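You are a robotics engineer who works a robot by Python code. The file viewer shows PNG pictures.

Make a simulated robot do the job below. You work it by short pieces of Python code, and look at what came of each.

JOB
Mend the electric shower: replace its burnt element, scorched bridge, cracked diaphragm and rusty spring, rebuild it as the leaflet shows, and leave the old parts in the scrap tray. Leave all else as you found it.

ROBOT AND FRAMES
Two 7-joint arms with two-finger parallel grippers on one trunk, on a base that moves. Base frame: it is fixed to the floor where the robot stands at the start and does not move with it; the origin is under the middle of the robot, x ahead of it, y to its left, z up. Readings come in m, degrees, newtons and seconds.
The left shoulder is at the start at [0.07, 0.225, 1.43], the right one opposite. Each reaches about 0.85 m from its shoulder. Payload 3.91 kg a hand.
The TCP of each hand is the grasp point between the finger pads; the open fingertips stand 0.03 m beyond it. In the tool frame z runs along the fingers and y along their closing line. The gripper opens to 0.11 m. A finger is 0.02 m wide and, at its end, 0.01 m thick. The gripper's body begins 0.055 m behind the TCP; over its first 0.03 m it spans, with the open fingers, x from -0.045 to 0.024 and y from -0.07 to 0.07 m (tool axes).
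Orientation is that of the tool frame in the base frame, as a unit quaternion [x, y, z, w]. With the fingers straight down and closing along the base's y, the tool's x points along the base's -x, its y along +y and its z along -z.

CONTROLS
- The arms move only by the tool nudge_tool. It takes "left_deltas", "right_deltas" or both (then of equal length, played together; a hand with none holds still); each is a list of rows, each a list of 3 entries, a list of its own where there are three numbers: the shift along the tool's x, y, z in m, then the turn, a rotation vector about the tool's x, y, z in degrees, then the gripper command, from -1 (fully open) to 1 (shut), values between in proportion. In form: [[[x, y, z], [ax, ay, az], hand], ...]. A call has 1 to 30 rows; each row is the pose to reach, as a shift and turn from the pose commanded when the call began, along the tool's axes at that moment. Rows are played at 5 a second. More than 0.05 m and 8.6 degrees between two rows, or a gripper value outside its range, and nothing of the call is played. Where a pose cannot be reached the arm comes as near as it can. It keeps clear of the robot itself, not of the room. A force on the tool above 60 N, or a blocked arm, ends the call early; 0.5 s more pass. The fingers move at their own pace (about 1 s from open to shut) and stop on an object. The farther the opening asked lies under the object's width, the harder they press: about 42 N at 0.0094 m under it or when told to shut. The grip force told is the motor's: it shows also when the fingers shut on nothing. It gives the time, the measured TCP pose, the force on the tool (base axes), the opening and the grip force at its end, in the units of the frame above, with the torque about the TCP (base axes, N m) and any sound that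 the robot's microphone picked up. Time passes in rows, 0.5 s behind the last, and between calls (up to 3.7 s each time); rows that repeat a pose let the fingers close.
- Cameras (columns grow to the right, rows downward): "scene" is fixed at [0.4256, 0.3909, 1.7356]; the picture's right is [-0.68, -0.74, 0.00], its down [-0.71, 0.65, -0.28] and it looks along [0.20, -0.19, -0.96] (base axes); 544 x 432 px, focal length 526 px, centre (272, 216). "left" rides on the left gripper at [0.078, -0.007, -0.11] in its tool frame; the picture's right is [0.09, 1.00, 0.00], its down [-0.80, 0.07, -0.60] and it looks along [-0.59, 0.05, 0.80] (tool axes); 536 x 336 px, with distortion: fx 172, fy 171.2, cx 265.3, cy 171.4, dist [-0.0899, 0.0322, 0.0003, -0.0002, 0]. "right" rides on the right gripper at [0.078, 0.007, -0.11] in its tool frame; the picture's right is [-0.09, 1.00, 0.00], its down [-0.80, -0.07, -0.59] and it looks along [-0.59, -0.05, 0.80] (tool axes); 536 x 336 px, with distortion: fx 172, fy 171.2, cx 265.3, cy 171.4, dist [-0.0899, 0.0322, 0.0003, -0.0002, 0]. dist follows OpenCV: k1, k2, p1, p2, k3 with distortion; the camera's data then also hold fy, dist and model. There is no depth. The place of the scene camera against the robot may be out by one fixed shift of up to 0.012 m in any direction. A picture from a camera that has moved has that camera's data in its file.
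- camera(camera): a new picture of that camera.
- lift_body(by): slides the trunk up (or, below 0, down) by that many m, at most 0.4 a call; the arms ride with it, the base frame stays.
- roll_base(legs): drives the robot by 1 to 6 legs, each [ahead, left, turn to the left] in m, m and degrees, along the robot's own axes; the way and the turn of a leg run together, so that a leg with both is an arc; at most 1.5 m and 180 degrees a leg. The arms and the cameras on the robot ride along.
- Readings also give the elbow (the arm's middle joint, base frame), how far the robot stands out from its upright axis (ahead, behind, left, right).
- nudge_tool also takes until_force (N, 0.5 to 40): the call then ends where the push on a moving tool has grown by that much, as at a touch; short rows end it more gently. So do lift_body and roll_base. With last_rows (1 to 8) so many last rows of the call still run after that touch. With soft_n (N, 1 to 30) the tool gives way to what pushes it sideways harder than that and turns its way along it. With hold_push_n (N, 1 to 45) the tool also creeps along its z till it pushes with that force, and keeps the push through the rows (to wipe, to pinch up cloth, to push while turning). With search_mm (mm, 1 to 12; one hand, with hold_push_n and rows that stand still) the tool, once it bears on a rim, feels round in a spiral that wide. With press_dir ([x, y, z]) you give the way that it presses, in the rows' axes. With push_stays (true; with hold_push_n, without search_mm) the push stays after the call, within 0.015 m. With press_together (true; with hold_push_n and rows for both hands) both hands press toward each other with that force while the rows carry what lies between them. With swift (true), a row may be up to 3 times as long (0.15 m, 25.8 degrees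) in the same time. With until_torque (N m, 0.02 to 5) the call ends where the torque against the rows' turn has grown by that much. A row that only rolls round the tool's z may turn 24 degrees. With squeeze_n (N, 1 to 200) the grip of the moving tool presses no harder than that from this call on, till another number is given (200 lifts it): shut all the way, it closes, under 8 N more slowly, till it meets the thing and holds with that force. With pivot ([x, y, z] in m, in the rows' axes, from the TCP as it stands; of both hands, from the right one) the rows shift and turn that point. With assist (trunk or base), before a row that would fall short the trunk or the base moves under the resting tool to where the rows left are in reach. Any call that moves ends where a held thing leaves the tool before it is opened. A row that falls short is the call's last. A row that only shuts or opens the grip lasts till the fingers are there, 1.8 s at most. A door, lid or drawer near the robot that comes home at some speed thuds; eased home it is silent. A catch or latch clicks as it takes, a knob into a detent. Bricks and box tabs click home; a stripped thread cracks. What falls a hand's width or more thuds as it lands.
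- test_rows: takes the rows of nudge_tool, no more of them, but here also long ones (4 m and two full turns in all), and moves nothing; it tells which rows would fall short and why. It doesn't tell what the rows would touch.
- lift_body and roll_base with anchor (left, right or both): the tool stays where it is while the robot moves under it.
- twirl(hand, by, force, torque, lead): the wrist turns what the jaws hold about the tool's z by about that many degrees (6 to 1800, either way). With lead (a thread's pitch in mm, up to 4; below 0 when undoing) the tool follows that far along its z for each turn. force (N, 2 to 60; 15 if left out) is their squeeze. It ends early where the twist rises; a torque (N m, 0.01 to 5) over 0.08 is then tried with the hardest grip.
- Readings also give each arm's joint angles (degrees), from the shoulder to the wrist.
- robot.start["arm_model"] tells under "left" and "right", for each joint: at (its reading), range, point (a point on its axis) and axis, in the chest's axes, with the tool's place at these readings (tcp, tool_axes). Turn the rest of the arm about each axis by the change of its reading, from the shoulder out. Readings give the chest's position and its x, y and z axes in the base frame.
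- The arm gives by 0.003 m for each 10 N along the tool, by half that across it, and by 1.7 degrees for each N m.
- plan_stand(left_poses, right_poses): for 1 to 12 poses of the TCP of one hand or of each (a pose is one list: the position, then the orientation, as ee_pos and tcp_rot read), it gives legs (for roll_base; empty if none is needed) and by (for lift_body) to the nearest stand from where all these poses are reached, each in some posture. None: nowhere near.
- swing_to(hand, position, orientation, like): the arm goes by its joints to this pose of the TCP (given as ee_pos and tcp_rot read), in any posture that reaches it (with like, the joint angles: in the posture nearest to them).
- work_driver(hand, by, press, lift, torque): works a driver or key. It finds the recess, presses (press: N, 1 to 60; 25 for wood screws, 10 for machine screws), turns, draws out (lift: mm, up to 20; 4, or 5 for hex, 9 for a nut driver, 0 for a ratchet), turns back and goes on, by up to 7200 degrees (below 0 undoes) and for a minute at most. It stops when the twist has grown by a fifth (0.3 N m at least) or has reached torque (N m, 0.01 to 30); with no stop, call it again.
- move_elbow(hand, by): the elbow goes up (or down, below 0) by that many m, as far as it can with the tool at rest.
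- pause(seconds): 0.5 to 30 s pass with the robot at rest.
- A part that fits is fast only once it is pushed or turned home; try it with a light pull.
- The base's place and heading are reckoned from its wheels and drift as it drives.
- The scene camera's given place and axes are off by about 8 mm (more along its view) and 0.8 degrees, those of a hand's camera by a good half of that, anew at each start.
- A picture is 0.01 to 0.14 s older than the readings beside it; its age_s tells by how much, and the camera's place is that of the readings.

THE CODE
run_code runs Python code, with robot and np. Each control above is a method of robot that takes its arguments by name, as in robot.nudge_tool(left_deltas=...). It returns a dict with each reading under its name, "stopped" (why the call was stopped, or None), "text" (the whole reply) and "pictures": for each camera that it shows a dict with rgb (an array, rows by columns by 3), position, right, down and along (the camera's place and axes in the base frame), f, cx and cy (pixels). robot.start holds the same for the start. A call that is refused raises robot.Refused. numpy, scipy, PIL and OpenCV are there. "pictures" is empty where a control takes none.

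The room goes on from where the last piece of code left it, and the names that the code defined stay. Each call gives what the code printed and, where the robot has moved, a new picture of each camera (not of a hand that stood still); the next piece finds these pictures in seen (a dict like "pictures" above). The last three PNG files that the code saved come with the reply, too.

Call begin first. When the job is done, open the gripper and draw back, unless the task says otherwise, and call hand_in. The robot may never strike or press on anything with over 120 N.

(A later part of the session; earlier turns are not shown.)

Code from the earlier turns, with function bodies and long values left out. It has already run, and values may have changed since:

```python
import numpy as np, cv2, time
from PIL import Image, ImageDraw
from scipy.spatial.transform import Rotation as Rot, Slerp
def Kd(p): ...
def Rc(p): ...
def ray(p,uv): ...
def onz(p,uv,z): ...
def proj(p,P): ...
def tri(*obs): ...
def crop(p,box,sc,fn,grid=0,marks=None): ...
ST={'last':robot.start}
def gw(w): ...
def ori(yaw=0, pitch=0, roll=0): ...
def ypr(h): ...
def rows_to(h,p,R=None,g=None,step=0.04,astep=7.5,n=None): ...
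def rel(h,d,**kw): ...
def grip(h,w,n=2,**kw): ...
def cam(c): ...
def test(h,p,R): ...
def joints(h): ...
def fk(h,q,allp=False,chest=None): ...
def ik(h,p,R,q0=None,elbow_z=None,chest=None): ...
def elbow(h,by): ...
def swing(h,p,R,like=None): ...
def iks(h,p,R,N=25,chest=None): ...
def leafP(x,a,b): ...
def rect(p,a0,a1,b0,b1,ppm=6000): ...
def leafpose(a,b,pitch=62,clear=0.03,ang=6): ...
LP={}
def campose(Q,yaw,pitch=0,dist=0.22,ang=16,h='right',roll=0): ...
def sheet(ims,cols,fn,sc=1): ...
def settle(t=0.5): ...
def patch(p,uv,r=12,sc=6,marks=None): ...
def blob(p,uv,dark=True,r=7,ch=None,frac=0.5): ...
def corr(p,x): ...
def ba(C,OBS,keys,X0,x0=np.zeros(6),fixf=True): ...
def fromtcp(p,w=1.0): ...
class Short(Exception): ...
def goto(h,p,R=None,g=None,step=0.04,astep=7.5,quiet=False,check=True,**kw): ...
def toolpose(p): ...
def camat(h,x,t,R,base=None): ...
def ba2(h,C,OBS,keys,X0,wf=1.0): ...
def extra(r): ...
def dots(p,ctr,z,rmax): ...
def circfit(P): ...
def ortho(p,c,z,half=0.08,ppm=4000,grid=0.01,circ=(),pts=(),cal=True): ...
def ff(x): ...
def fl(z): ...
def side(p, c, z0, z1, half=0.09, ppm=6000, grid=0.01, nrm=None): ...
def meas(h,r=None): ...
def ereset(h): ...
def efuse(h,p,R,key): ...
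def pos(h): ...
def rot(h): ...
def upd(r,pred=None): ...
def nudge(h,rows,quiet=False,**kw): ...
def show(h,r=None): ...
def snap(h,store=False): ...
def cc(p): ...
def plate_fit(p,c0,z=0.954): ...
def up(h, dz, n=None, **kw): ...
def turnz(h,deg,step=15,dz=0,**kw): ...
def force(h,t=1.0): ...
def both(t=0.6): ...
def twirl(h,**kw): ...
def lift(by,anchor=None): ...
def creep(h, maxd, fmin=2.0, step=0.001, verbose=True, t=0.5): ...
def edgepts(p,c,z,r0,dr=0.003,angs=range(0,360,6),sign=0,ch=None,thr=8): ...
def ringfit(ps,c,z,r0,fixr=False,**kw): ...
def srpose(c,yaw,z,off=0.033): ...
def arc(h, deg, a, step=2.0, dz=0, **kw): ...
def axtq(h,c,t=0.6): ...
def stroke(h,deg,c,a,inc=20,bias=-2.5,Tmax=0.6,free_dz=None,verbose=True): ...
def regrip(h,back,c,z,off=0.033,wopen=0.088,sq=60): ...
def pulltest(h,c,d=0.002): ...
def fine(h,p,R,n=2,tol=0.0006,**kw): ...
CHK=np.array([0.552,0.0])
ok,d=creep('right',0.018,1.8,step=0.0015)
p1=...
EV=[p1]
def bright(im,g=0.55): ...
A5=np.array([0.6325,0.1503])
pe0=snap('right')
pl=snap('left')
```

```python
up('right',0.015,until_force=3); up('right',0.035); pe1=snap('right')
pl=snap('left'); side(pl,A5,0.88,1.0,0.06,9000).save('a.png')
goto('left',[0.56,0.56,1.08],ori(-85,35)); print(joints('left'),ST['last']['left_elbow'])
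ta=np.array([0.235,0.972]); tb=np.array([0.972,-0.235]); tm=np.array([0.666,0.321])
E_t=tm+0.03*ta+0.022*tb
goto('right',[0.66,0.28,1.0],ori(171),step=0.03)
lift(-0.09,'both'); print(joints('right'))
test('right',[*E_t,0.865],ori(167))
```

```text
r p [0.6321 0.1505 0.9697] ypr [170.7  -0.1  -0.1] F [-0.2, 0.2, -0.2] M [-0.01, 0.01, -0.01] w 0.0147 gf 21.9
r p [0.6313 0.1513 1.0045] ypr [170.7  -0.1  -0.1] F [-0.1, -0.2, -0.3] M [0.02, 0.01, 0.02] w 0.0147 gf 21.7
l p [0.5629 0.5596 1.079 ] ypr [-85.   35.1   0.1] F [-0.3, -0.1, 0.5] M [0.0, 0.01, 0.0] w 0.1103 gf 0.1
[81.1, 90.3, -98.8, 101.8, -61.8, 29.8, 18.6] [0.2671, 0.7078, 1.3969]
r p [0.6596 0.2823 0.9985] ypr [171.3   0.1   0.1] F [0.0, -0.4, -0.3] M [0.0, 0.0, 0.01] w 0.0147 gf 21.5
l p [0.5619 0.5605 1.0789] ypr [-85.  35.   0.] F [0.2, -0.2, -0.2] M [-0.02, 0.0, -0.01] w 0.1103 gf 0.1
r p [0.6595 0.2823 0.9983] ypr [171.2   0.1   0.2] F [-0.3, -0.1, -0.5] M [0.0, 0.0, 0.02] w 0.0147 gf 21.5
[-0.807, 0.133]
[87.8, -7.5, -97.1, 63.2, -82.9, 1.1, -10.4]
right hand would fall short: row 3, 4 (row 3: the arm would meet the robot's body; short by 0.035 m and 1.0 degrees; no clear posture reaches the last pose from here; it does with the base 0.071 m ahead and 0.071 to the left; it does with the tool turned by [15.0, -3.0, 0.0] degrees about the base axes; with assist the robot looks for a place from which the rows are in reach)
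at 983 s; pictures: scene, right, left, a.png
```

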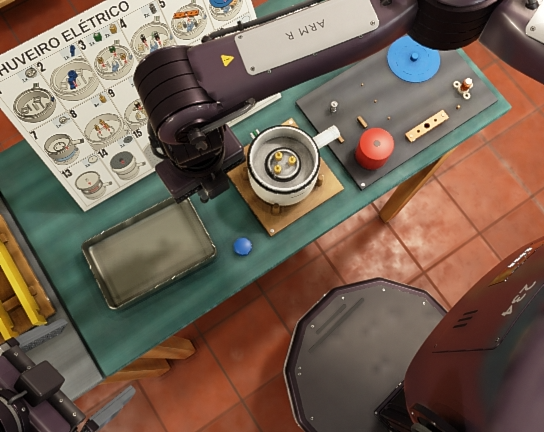

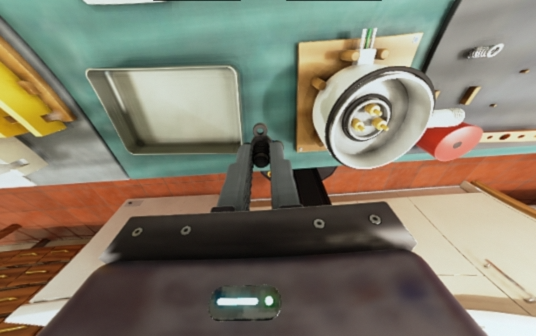

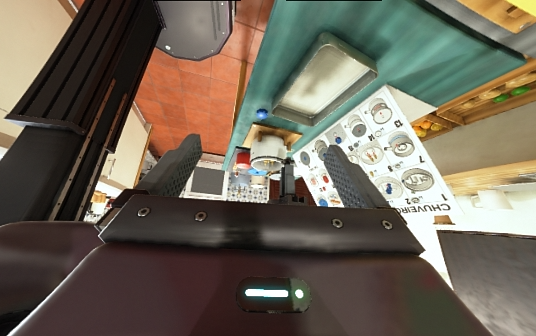

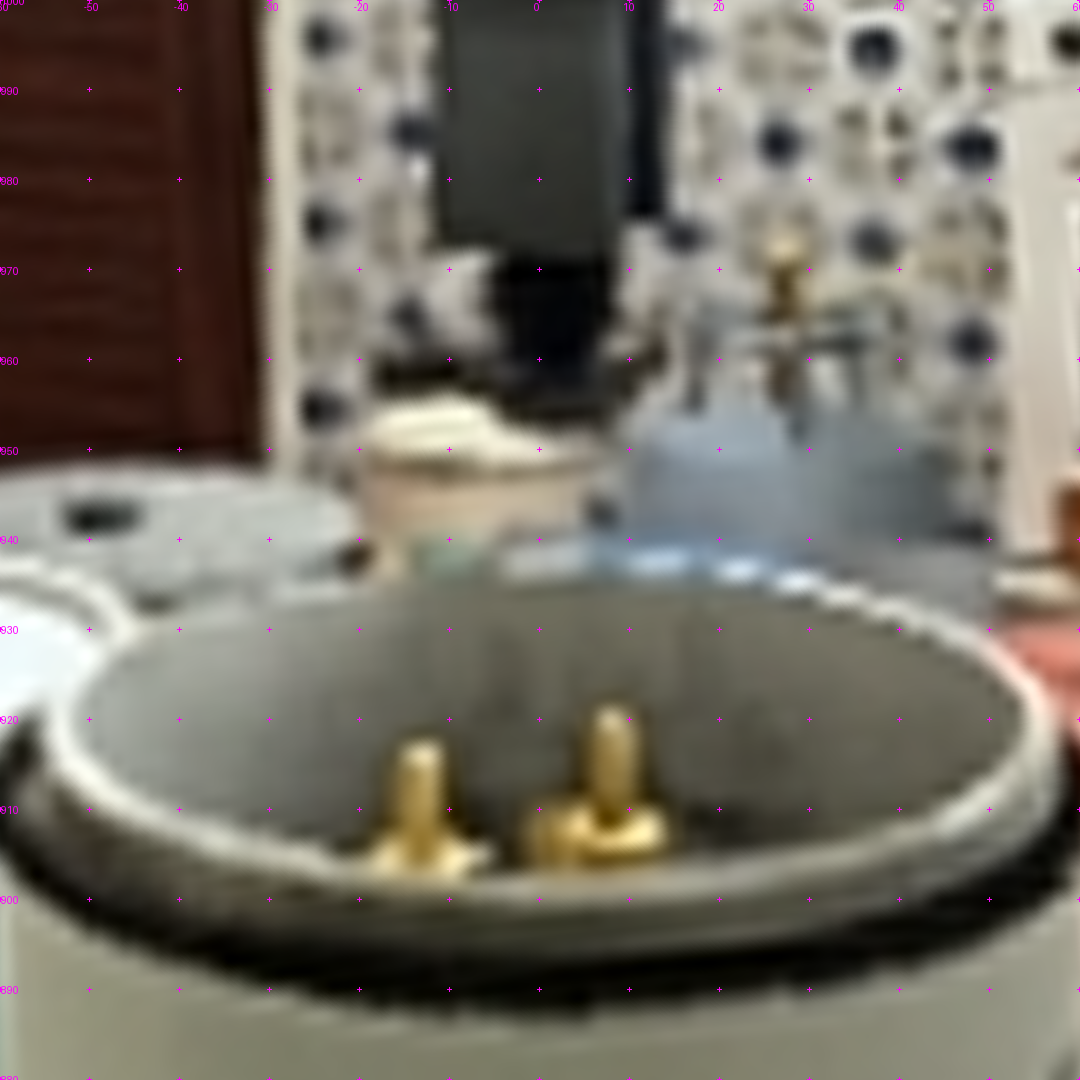

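```python
def lean(R,ax,ay): return Rot.from_rotvec([ax,ay,0],degrees=True)*R
for ax,ay in ((12,-6),(16,-8),(20,-10)):
    R=lean(ori(167),ax,ay); tip=np.array([*E_t,0.828]); p=tip-R.apply([0,0,0.047])
    print(ax,p); test('right',p,R)
```

```text
12 [0.6896 0.3352 0.8737]
every row is in reach
16 [0.688  0.3321 0.8727]
every row is in reach
20 [0.6864 0.329  0.8715]
every row is in reach
at 983 s; pictures: scene
```

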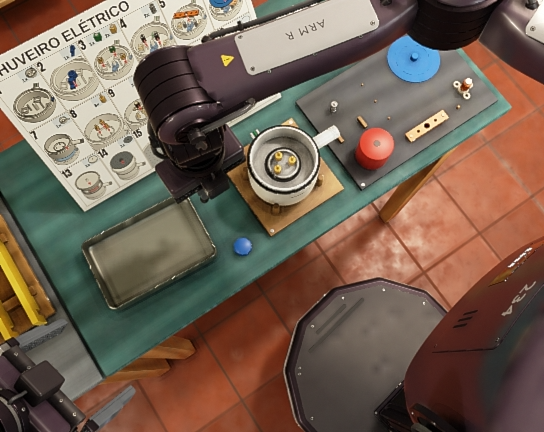

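```python
E_t=tm+0.04*ta+0.024*tb
R=lean(ori(167),14,-6); p=np.array([*E_t,0.828])-R.apply([0,0,0.047])
goto('right',p+[0,0,0.08],R,step=0.03); fine('right',p+[0,0,0.008],R,n=1,step=0.015); print(joints('right'))
ok,d=creep('right',0.018,1.0,step=0.0015)
pr=snap('right'); crop(pr,(160,60,360,210),5,'a.png')
```

```text
r p [0.6927 0.3431 0.9556] ypr [166.6  -2.6 -15.2] F [0.1, 0.4, 0.3] M [0.0, 0.0, 0.02] w 0.0147 gf 21.9
r p [0.694  0.3427 0.8809] ypr [166.6  -2.6 -15.1] F [-0.4, -0.7, -0.1] M [-0.01, -0.01, 0.01] w 0.0147 gf 21.6
[73.1, -12.0, -102.5, 47.3, -56.7, -4.3, -18.2]
   0.0015 [0.6943 0.3422 0.879 ] [0.09 0.04 0.09] [-0.01, -0.01, 0.0]
   0.0030 [0.6942 0.3424 0.8774] [-0.03 -0.3   0.08] [0.0, 0.0, -0.03]
   0.0045 [0.6941 0.3429 0.8758] [-0.24 -0.03 -0.08] [0.02, -0.02, 0.02]
   0.0060 [0.6943 0.343  0.8747] [-0.19 -0.21  1.09] [-0.02, 0.02, 0.0]
at 991 s; pictures: scene, right, a.png
```

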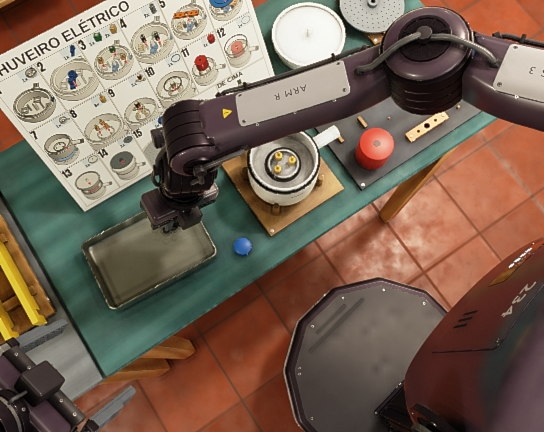

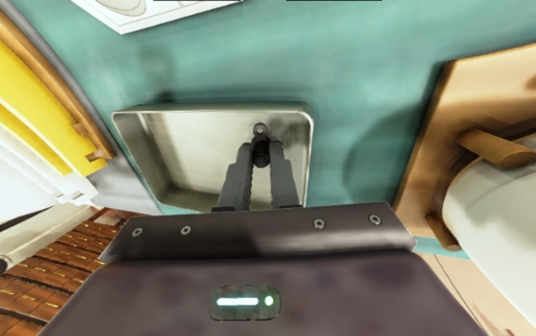

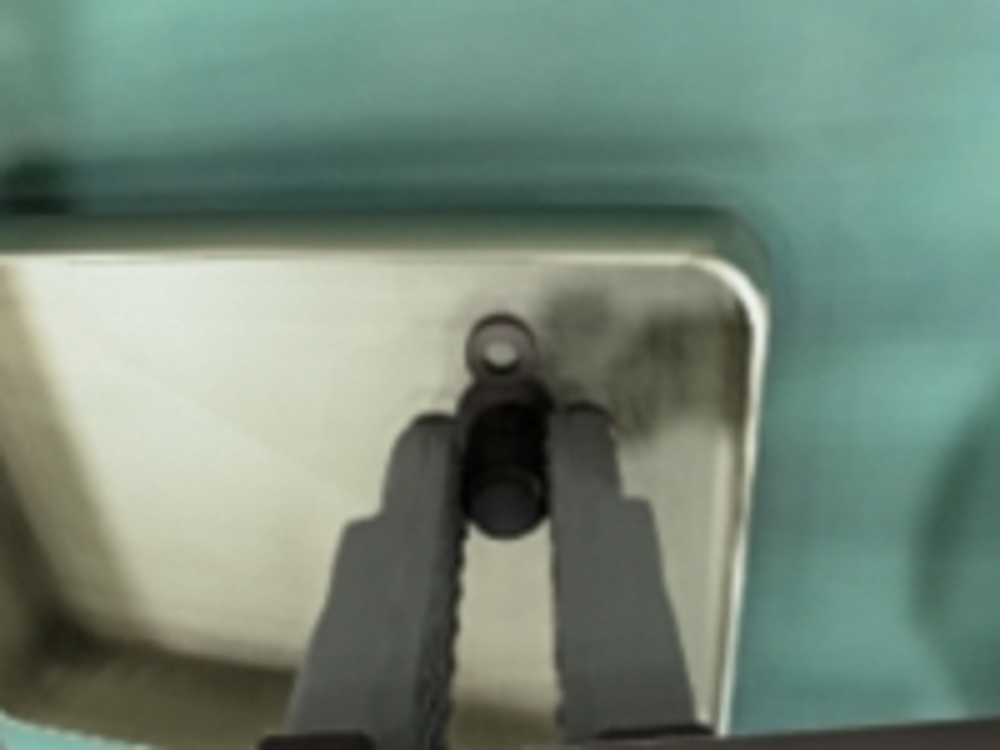

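```python
grip('right',0.034,n=3); ereset('right'); up('right',0.05); goto('right',[0.67,0.30,1.0],ori(171),step=0.03); pt=snap('right')
lift(0.08,'both')
BV=[]
for yw in (171,81,261):
    fine('right',[0.633,0.15,0.975],ori(yw),g=gw(0.06),n=1); BV.append(snap('right'))
co=ringfit(BV,A5,0.921,0.0565,sign=-1,dr=0.002); ci=ringfit(BV,A5,0.921,0.052,sign=1,dr=0.002)
sheet([ortho(p,A5,0.921,0.07,3600,circ=[tuple(co),tuple(ci)]) for p in BV]+[ortho(p,A5,0.916,0.035,7200,0.005) for p in BV],3,'a.png')
crop(pt,(80,30,330,200),4,'b.png')
```

```text
r p [0.6944 0.343  0.8749] ypr [166.9  -2.5 -15.1] F [-0.5, -0.3, 0.2] M [0.01, 0.02, 0.0] w 0.0337 gf 0.2
r p [0.6942 0.3427 0.926 ] ypr [167.   -2.6 -15. ] F [-0.5, 0.0, 0.1] M [0.0, -0.02, -0.02] w 0.0337 gf 0.2
r p [0.6684 0.302  0.999 ] ypr [170.7   0.1   0. ] F [-0.3, 0.2, 0.3] M [-0.03, -0.03, 0.0] w 0.0337 gf 0.1
l p [0.5621 0.5604 1.0779] ypr [-85.1  35.    0.1] F [0.0, 0.9, -0.6] M [0.02, -0.02, 0.02] w 0.1103 gf 0.1
r p [0.6684 0.3027 0.9984] ypr [170.6   0.1  -0.1] F [0.2, 0.3, -0.2] M [0.03, -0.01, 0.0] w 0.0337 gf 0.1
[-0.887, 0.053]
r p [0.6328 0.1505 0.9748] ypr [171.   -0.1   0.1] F [0.0, -0.1, 0.3] M [-0.02, 0.02, 0.0] w 0.0595 gf 0.0
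r p [0.633  0.1503 0.975 ] ypr [81.   0.   0.1] F [0.1, 0.3, -0.2] M [-0.01, 0.07, -0.02] w 0.0595 gf 0.0
r p [0.6325 0.1502 0.9751] ypr [-99.    0.   -0.1] F [0.1, 0.2, -0.5] M [0.02, 0.01, 0.01] w 0.0595 gf 0.1
   ring [0.6312 0.1503 0.0564] 52 inl 44
   ring [0.6323 0.1515 0.0561] 52 inl 50
   ring [0.6324 0.15   0.0562] 52 inl 52
   ring [0.6313 0.1505 0.0527] 43 inl 36
   ring [0.6325 0.1516 0.0526] 51 inl 47
   ring [0.6322 0.1498 0.0529] 51 inl 44
at 1009 s; pictures: scene, right, a.png, b.png
```

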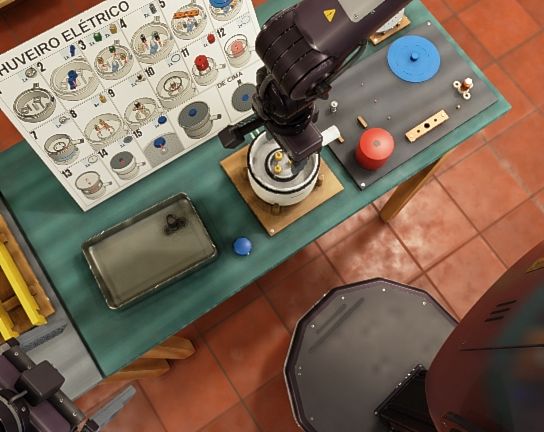

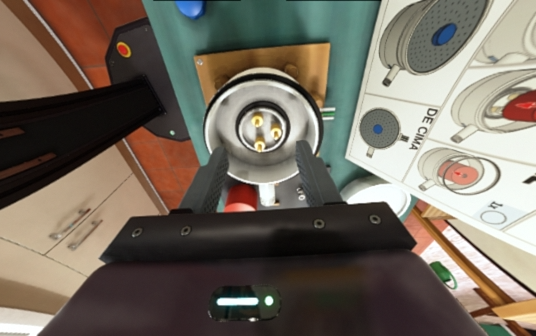

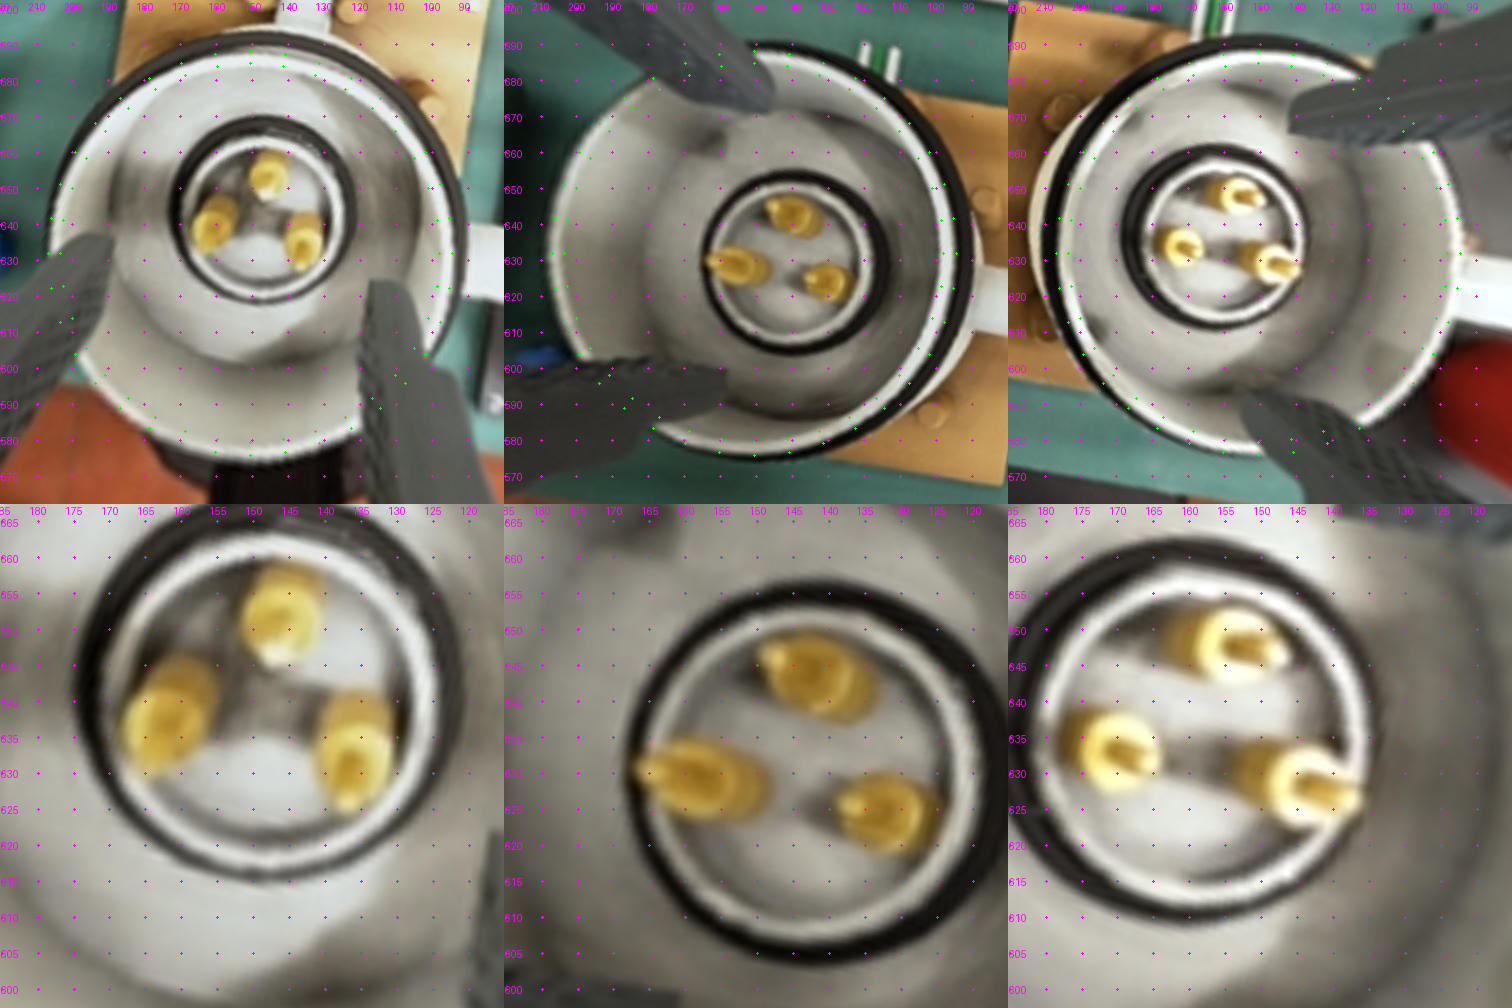

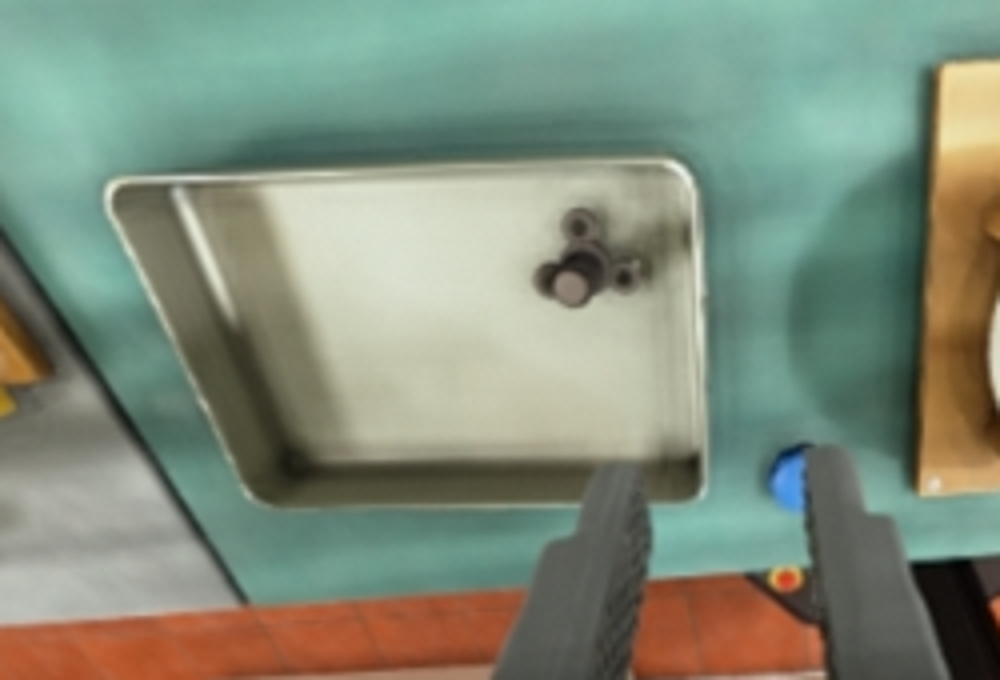

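```python
goto('left',[0.63,0.34,0.99],ori(-85,45))
A6=np.array([0.6323,0.1507])
fine('right',[*A6,0.965],ori(81),g=gw(0.07),n=1)
goto('right',[*A6,0.934],ori(81),step=0.007,until_force=4); fine('right',[*A6,0.9335],ori(81),n=1)
for w in (0.078,0.084,0.089,0.095):
    grip('right',w,n=3,squeeze_n=60)
axtq('right',A6); BD0=(pos('right'),rot('right'))
f=pulltest('right',A6,0.002)
pl=snap('left'); side(pl,A6,0.82,1.0).save('a.png')
```

```text
l p [0.6314 0.3389 0.9894] ypr [-85.2  44.9   0. ] F [0.5, -0.6, 0.4] M [0.02, 0.01, 0.0] w 0.1103 gf 0.1
Traceback (most recent call last):
  File "code85", line 4, in <module>
    fine('right',[*A6,0.965],ori(81),g=gw(0.07),n=1)
    ~~~~^^^^^^^^^^^^^^^^^^^^^^^^^^^^^^^^^^^^^^^^^^^^
  File "code73", line 3, in fine
    goto(h,p,R,quiet=True,**kw)
    ~~~~^^^^^^^^^^^^^^^^^^^^^^^
  File "code21", line 8, in goto
    if 'every row is in reach' not in t['text']: raise Short(t['text'])
                                                 ^^^^^^^^^^^^^^^^^^^^^^
Short: right hand would fall short: row 14, 15, 16, 17, 18, 19, 20, 21, 22, 23, 24 (row 14: joint 3, 7 at its end (1 is at the shoulder); short by 0.003 m and 9.0 degrees; another posture of the arm reaches the last pose; with assist the robot looks for a place from which the rows are in reach)
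at 1011 s; pictures: scene, left
```

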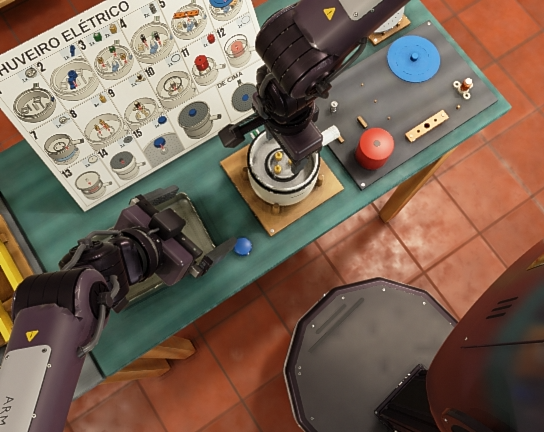

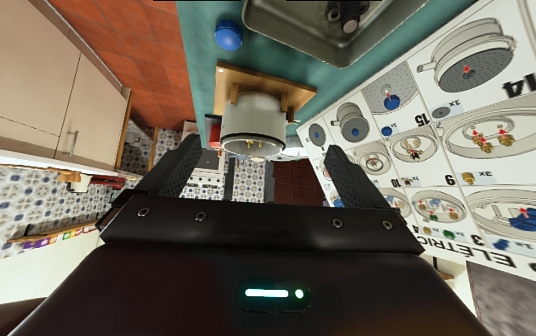

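```python
turnz('right',-90,step=10)
fine('right',[*A6,0.965],ori(81),g=gw(0.07),n=1)
goto('right',[*A6,0.934],ori(81),step=0.007,until_force=4); fine('right',[*A6,0.9335],ori(81),n=1)
for w in (0.078,0.084,0.089,0.095):
    grip('right',w,n=3,squeeze_n=60)
axtq('right',A6); BD0=(pos('right'),rot('right'))
f=pulltest('right',A6,0.002)
pl=snap('left'); side(pl,A6,0.82,1.0).save('a.png')
```

```text
r p [0.6325 0.1494 0.9755] ypr [170.9   0.2  -0. ] F [0.2, -0.6, -0.4] M [0.0, 0.01, 0.02] w 0.0595 gf 0.1
r p [0.6323 0.1506 0.9651] ypr [81.   0.1  0. ] F [-0.3, 0.1, -1.1] M [0.02, 0.02, -0.04] w 0.0695 gf 0.1
r p [0.6327 0.1503 0.9332] ypr [81.1  0.1  0. ] F [0.6, 0.3, -0.6] M [-0.01, -0.01, 0.02] w 0.0695 gf 0.1
r p [0.6325 0.1508 0.934 ] ypr [81.   0.  -0.1] F [0.6, -0.5, -0.5] M [-0.01, -0.02, 0.02] w 0.0695 gf 0.0
r p [0.6326 0.1507 0.9343] ypr [81.   0.  -0.1] F [-0.2, -0.3, -0.6] M [-0.01, -0.01, 0.01] w 0.0777 gf 0.0
r p [0.6327 0.1507 0.9344] ypr [81.   0.  -0.1] F [-1.9, -0.4, 1.3] M [0.0, -0.02, -0.03] w 0.0835 gf 0.1
r p [0.6328 0.1507 0.9345] ypr [81.  -0.  -0.1] F [-0.2, 1.5, -0.4] M [0.01, -0.01, -0.01] w 0.085 gf 0.1
r p [0.6329 0.1507 0.9346] ypr [81.  -0.1 -0.1] F [0.1, -0.9, -0.5] M [0.03, 0.02, 0.04] w 0.0855 gf 0.1
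   yaw 81.0 z 0.9349 F [-0.8  -0.1  -0.94] M [ 0.   -0.01  0.05] Taxis 0.05 w 0.0855
   yaw 81.1 z 0.9342 F [ 0.12 -0.07 -3.92] M [ 0.06  0.   -0.02] Taxis -0.02 w 0.0855
at 1038 s; pictures: scene, right, a.png
```

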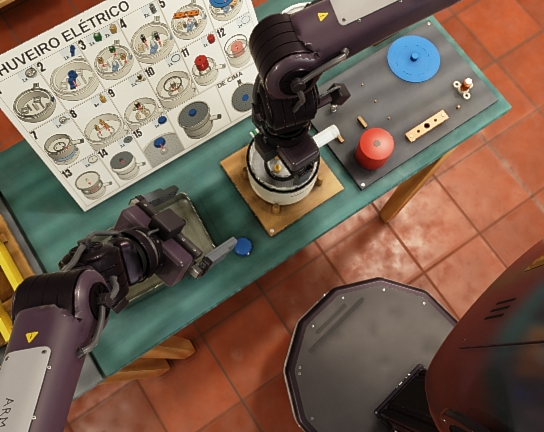

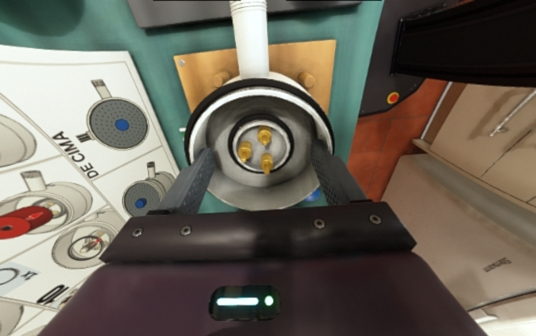

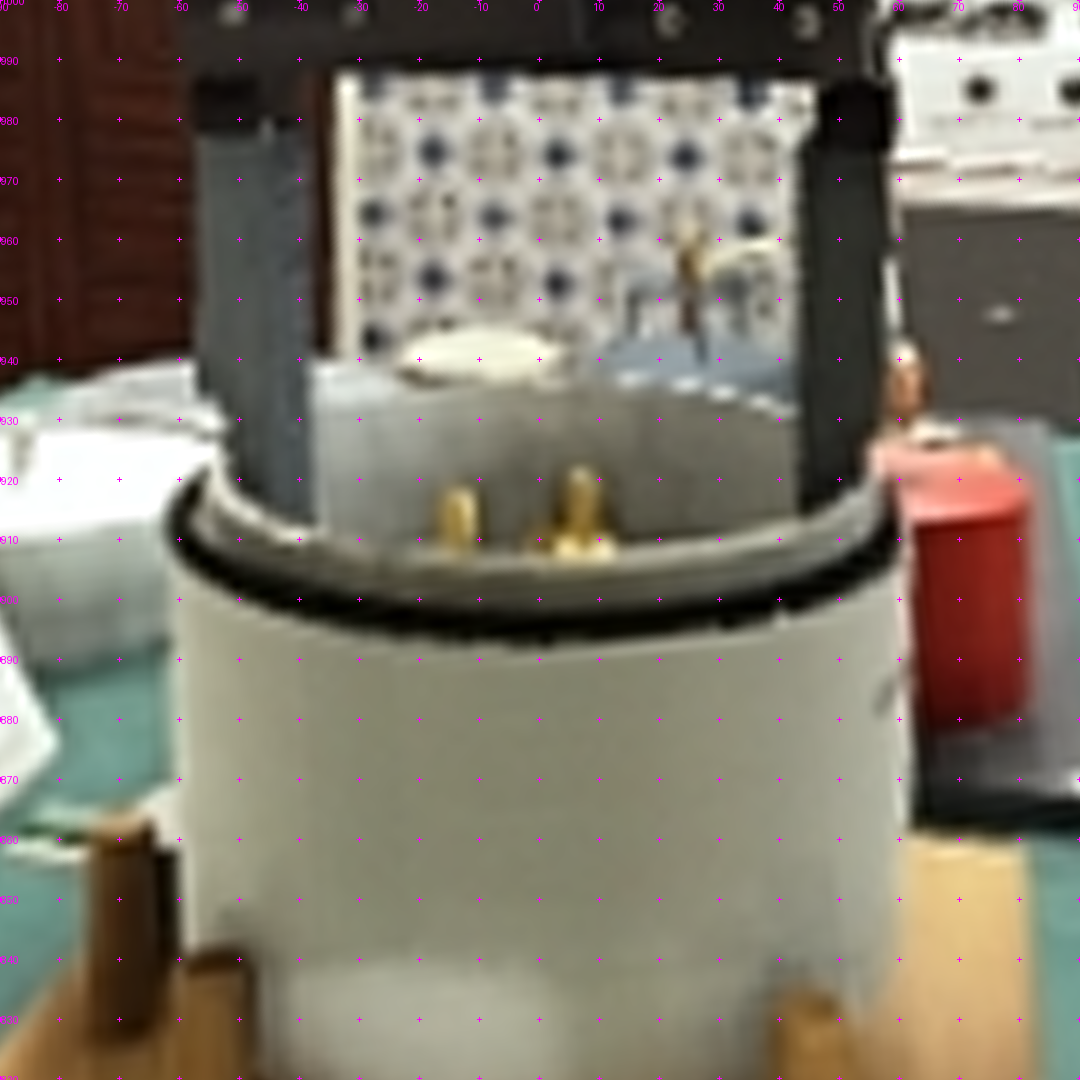

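```python
up('right',-0.002,quiet=True); axtq('right',A6); pb0=snap('right'); totb=0
for d in (2,2,2,2,2,3,3,4,5,5):
    arc('right',d,[0,0,0],step=1.0,quiet=True); totb+=d; T,F=axtq('right',A6)
    if abs(T)>1.5: break
print(totb); pb1=snap('right')
sheet([ortho(p,A6,0.90,0.12,3000) for p in (pb0,pb1)],2,'a.png')
```

```text
yaw 81.1 z 0.9338 F [ 0.18 -0.41 -0.86] M [-0.02  0.01  0.01] Taxis 0.01 w 0.0855
   yaw 83.0 z 0.9338 F [ 1.83 -0.91  2.59] M [ 0.   -0.05 -0.15] Taxis -0.15 w 0.0855
   yaw 84.9 z 0.9336 F [-0.36 -3.1   0.32] M [-0.04 -0.09 -0.52] Taxis -0.52 w 0.0855
   yaw 84.6 z 0.9336 F [-1.13 -3.23  0.53] M [-0.14  0.05 -1.29] Taxis -1.29 w 0.0855
   yaw 84.8 z 0.9336 F [-3.2  -3.59  2.01] M [-0.09  0.08 -2.36] Taxis -2.37 w 0.0855
8
at 1048 s; pictures: scene, right, a.png
```

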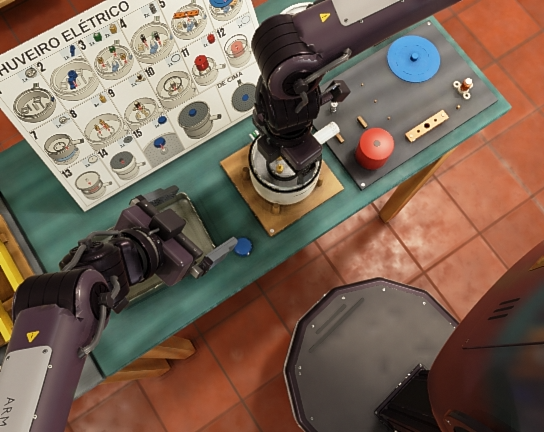

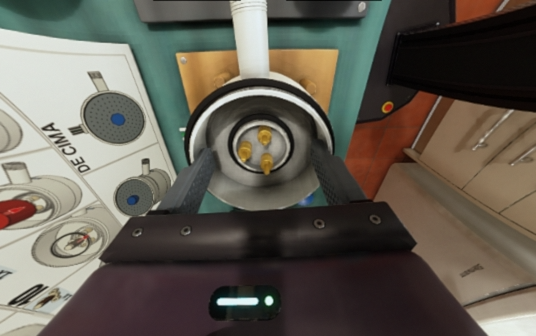

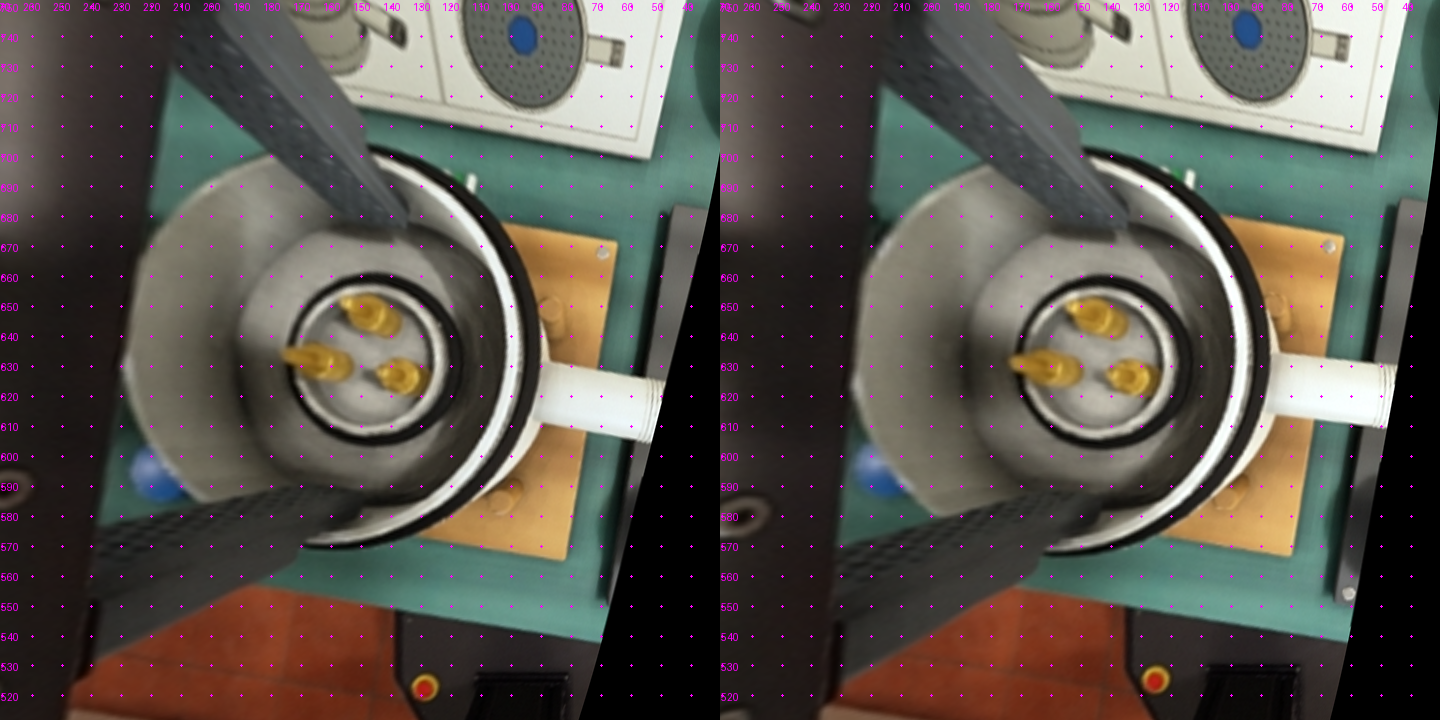

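```python
arc('right',-7,[0,0,0],step=1.0,quiet=True); axtq('right',A6)
grip('right',0.07,n=3); ereset('right'); up('right',0.05); goto('right',[0.60,0.06,1.0],ori(70,15),g=gw(0.11))
p,R=campose([0.622,0.09,0.868],45,48,0.185,ang=10); print(p); test('right',p,R)
```

```text
yaw 82.1 z 0.9344 F [-0.9  -0.32 -0.87] M [0.02 0.02 0.01] Taxis 0.01 w 0.0855
r p [0.6328 0.1504 0.9345] ypr [82.1 -0.3  0.1] F [0.6, -0.3, 0.6] M [0.03, 0.02, 0.01] w 0.0697 gf 0.0
r p [0.6338 0.15   0.9839] ypr [82.1 -0.2  0.2] F [0.1, 1.0, -0.1] M [0.03, 0.02, -0.01] w 0.0697 gf 0.1
r p [0.6008 0.0638 1.0001] ypr [70.1 15.1  0. ] F [0.1, 0.8, -0.1] M [-0.02, 0.0, 0.0] w 0.1099 gf 0.0
[0.6107 0.0688 0.9504]
every row is in reach
at 1058 s; pictures: scene, right
```

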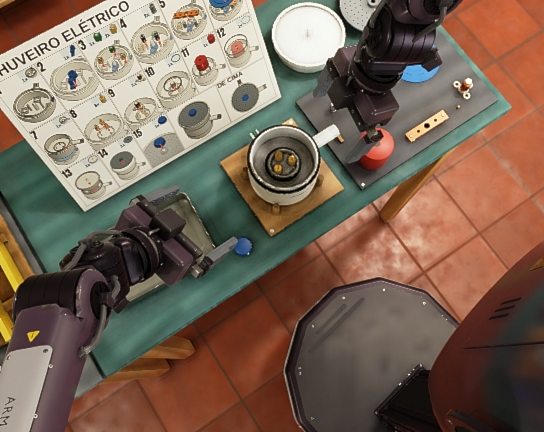

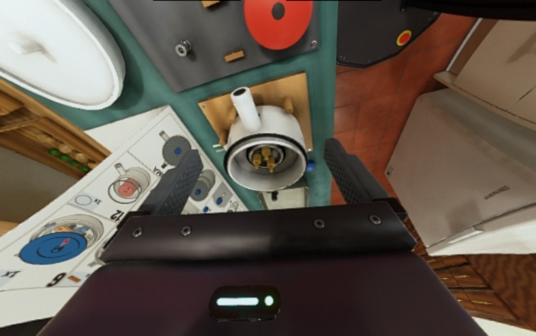

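```python
p,R=campose([0.622,0.09,0.868],45,55,0.205,ang=10); print(p,[p+R.apply([x,y,0.03]) for x in (0.01,) for y in (-0.065,0.065)],p+R.apply([0.078,0,-0.11]))
goto('right',p,R); settle(); pq=snap('right')
uv=proj(cc(pq),[0.622,0.09,0.868]); u,v=int(uv[0]),int(uv[1])
bright(crop(pq,(u-70,max(0,v-50),u+70,v+70),8,None).rotate(180),0.7).save('a.png')
Image.fromarray(rect(LP['t1'],0.0,.2,.6,.86,16000)).save('b.png')
Image.fromarray(rect(LP['m1'],0.02,.4,.3,.56,9500)).save('c.png')
```

```text
[0.5909 0.049  0.9554] [array([0.6502, 0.0164, 0.93  ]), array([0.5583, 0.1083, 0.93  ])] [ 0.4956 -0.0463  0.9546]
r p [0.5901 0.0474 0.9553] ypr [44.9 55.  -0.1] F [-0.7, 0.5, 0.2] M [0.01, -0.03, 0.0] w 0.1099 gf 0.1
at 1061 s; pictures: scene, right, a.png, b.png, c.png
```

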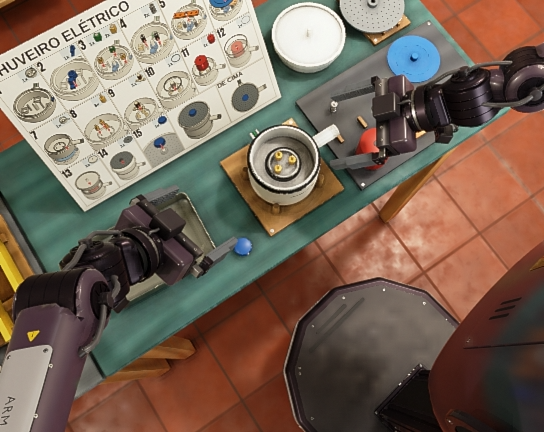

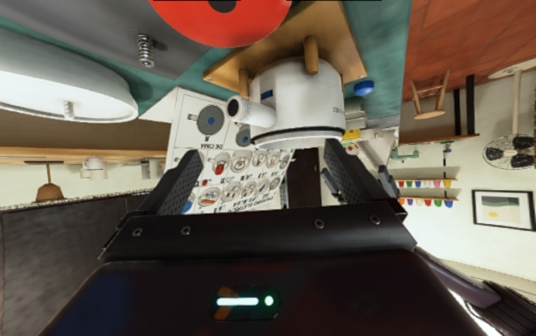

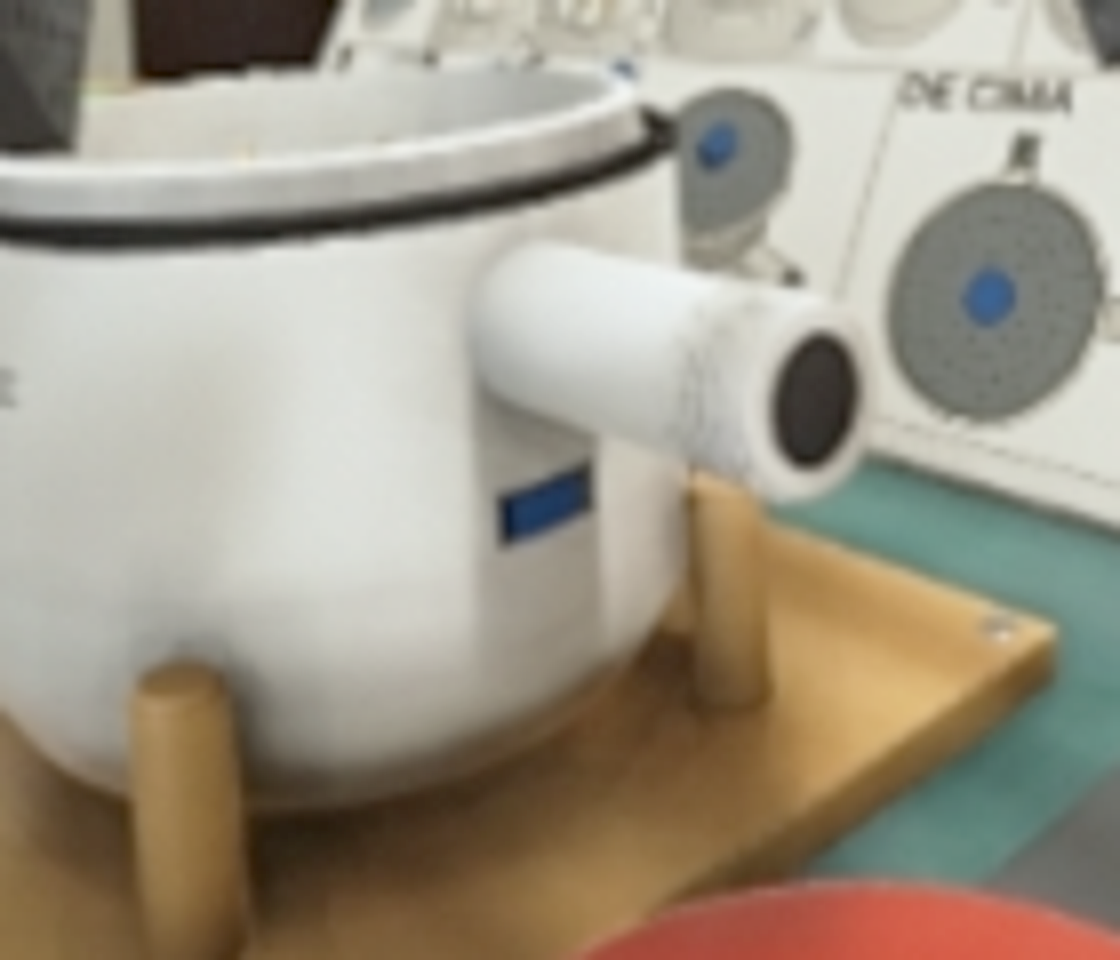

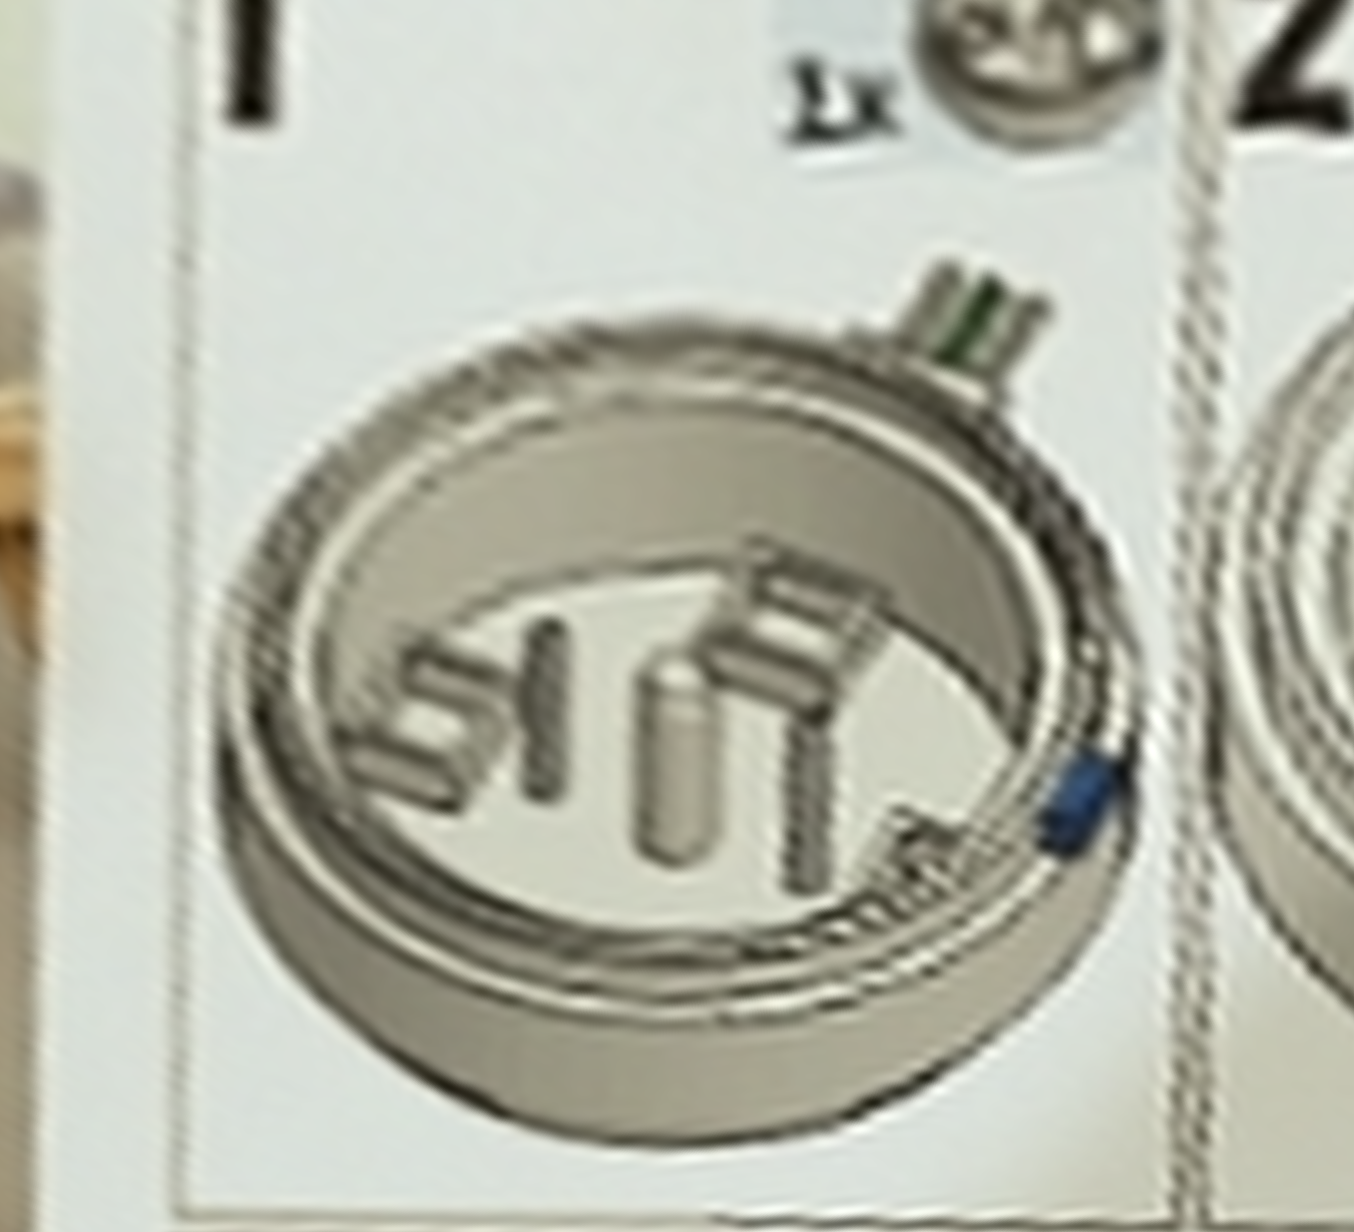

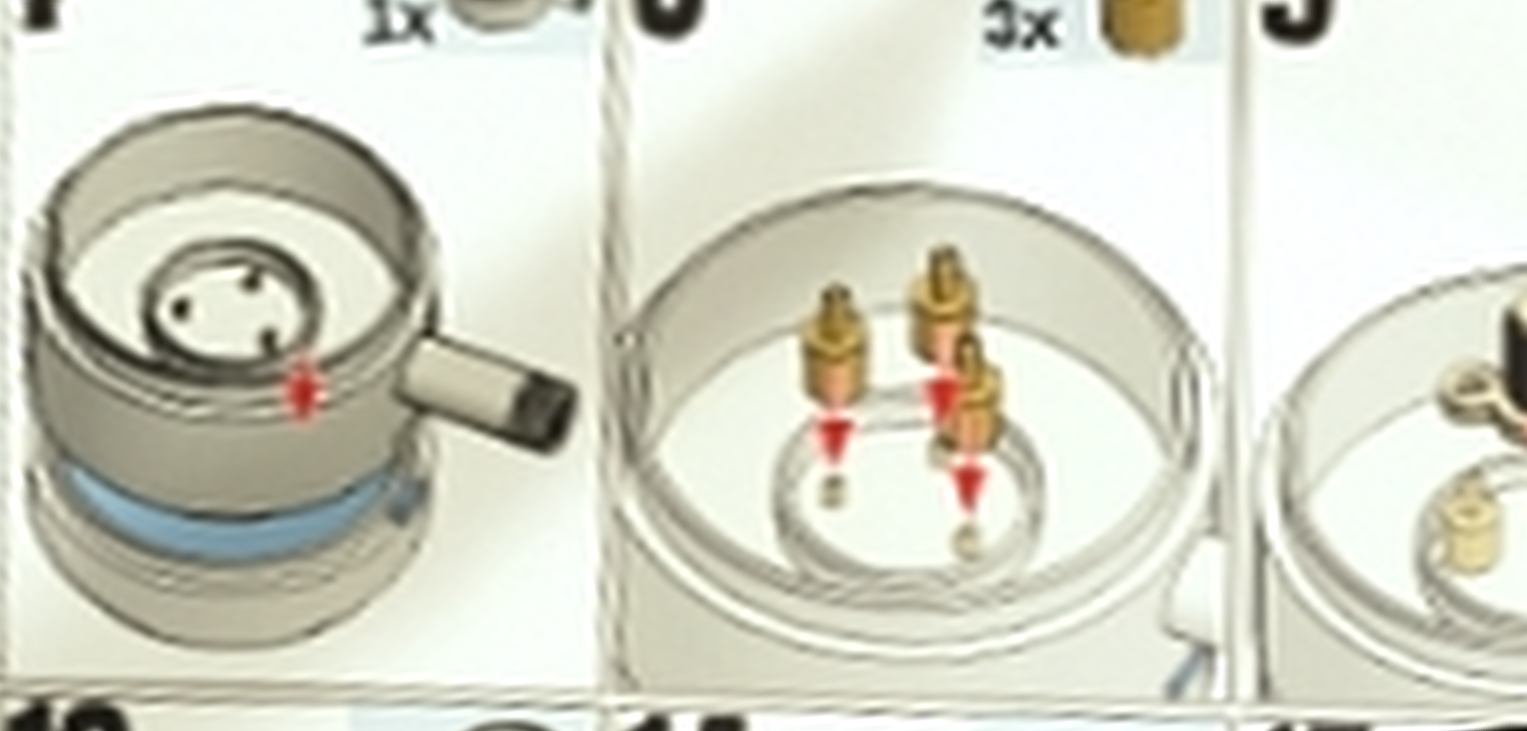

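```python
goto('right',[0.60,0.05,1.0],ori(70,15))
goto('right',[0.66,0.13,0.99],ori(120,0),g=gw(0.11))
fine('right',[0.68,0.135,0.985],ori(171,0),n=1); pc1=snap('right')
fine('right',[0.70,0.135,0.985],ori(261,0),n=1); pc2=snap('right')
pl=snap('left')
sheet([ortho(p,(0.705,0.139),0.862,0.04,7000,0.005) for p in (pc1,pc2)],2,'a.png')
side(pl,(0.705,0.139),0.82,0.90,0.05,9000,0.005).save('b.png')
```

```text
r p [0.5995 0.0498 0.9997] ypr [70.1 14.8 -0. ] F [0.5, -0.7, 0.6] M [0.0, 0.03, 0.0] w 0.1099 gf 0.0
r p [0.6608 0.1274 0.9916] ypr [120.    0.1   0. ] F [0.5, 0.5, 0.0] M [0.01, 0.0, 0.0] w 0.1099 gf 0.1
r p [0.6799 0.1349 0.9851] ypr [171.1  -0.   -0. ] F [0.3, 0.7, 0.7] M [0.02, 0.03, 0.01] w 0.1099 gf 0.1
r p [0.6997 0.1351 0.9849] ypr [-99.  -0.   0.] F [-0.3, 0.6, 0.8] M [0.01, 0.02, -0.02] w 0.1099 gf 0.0
at 1074 s; pictures: scene, right, a.png, b.png
```

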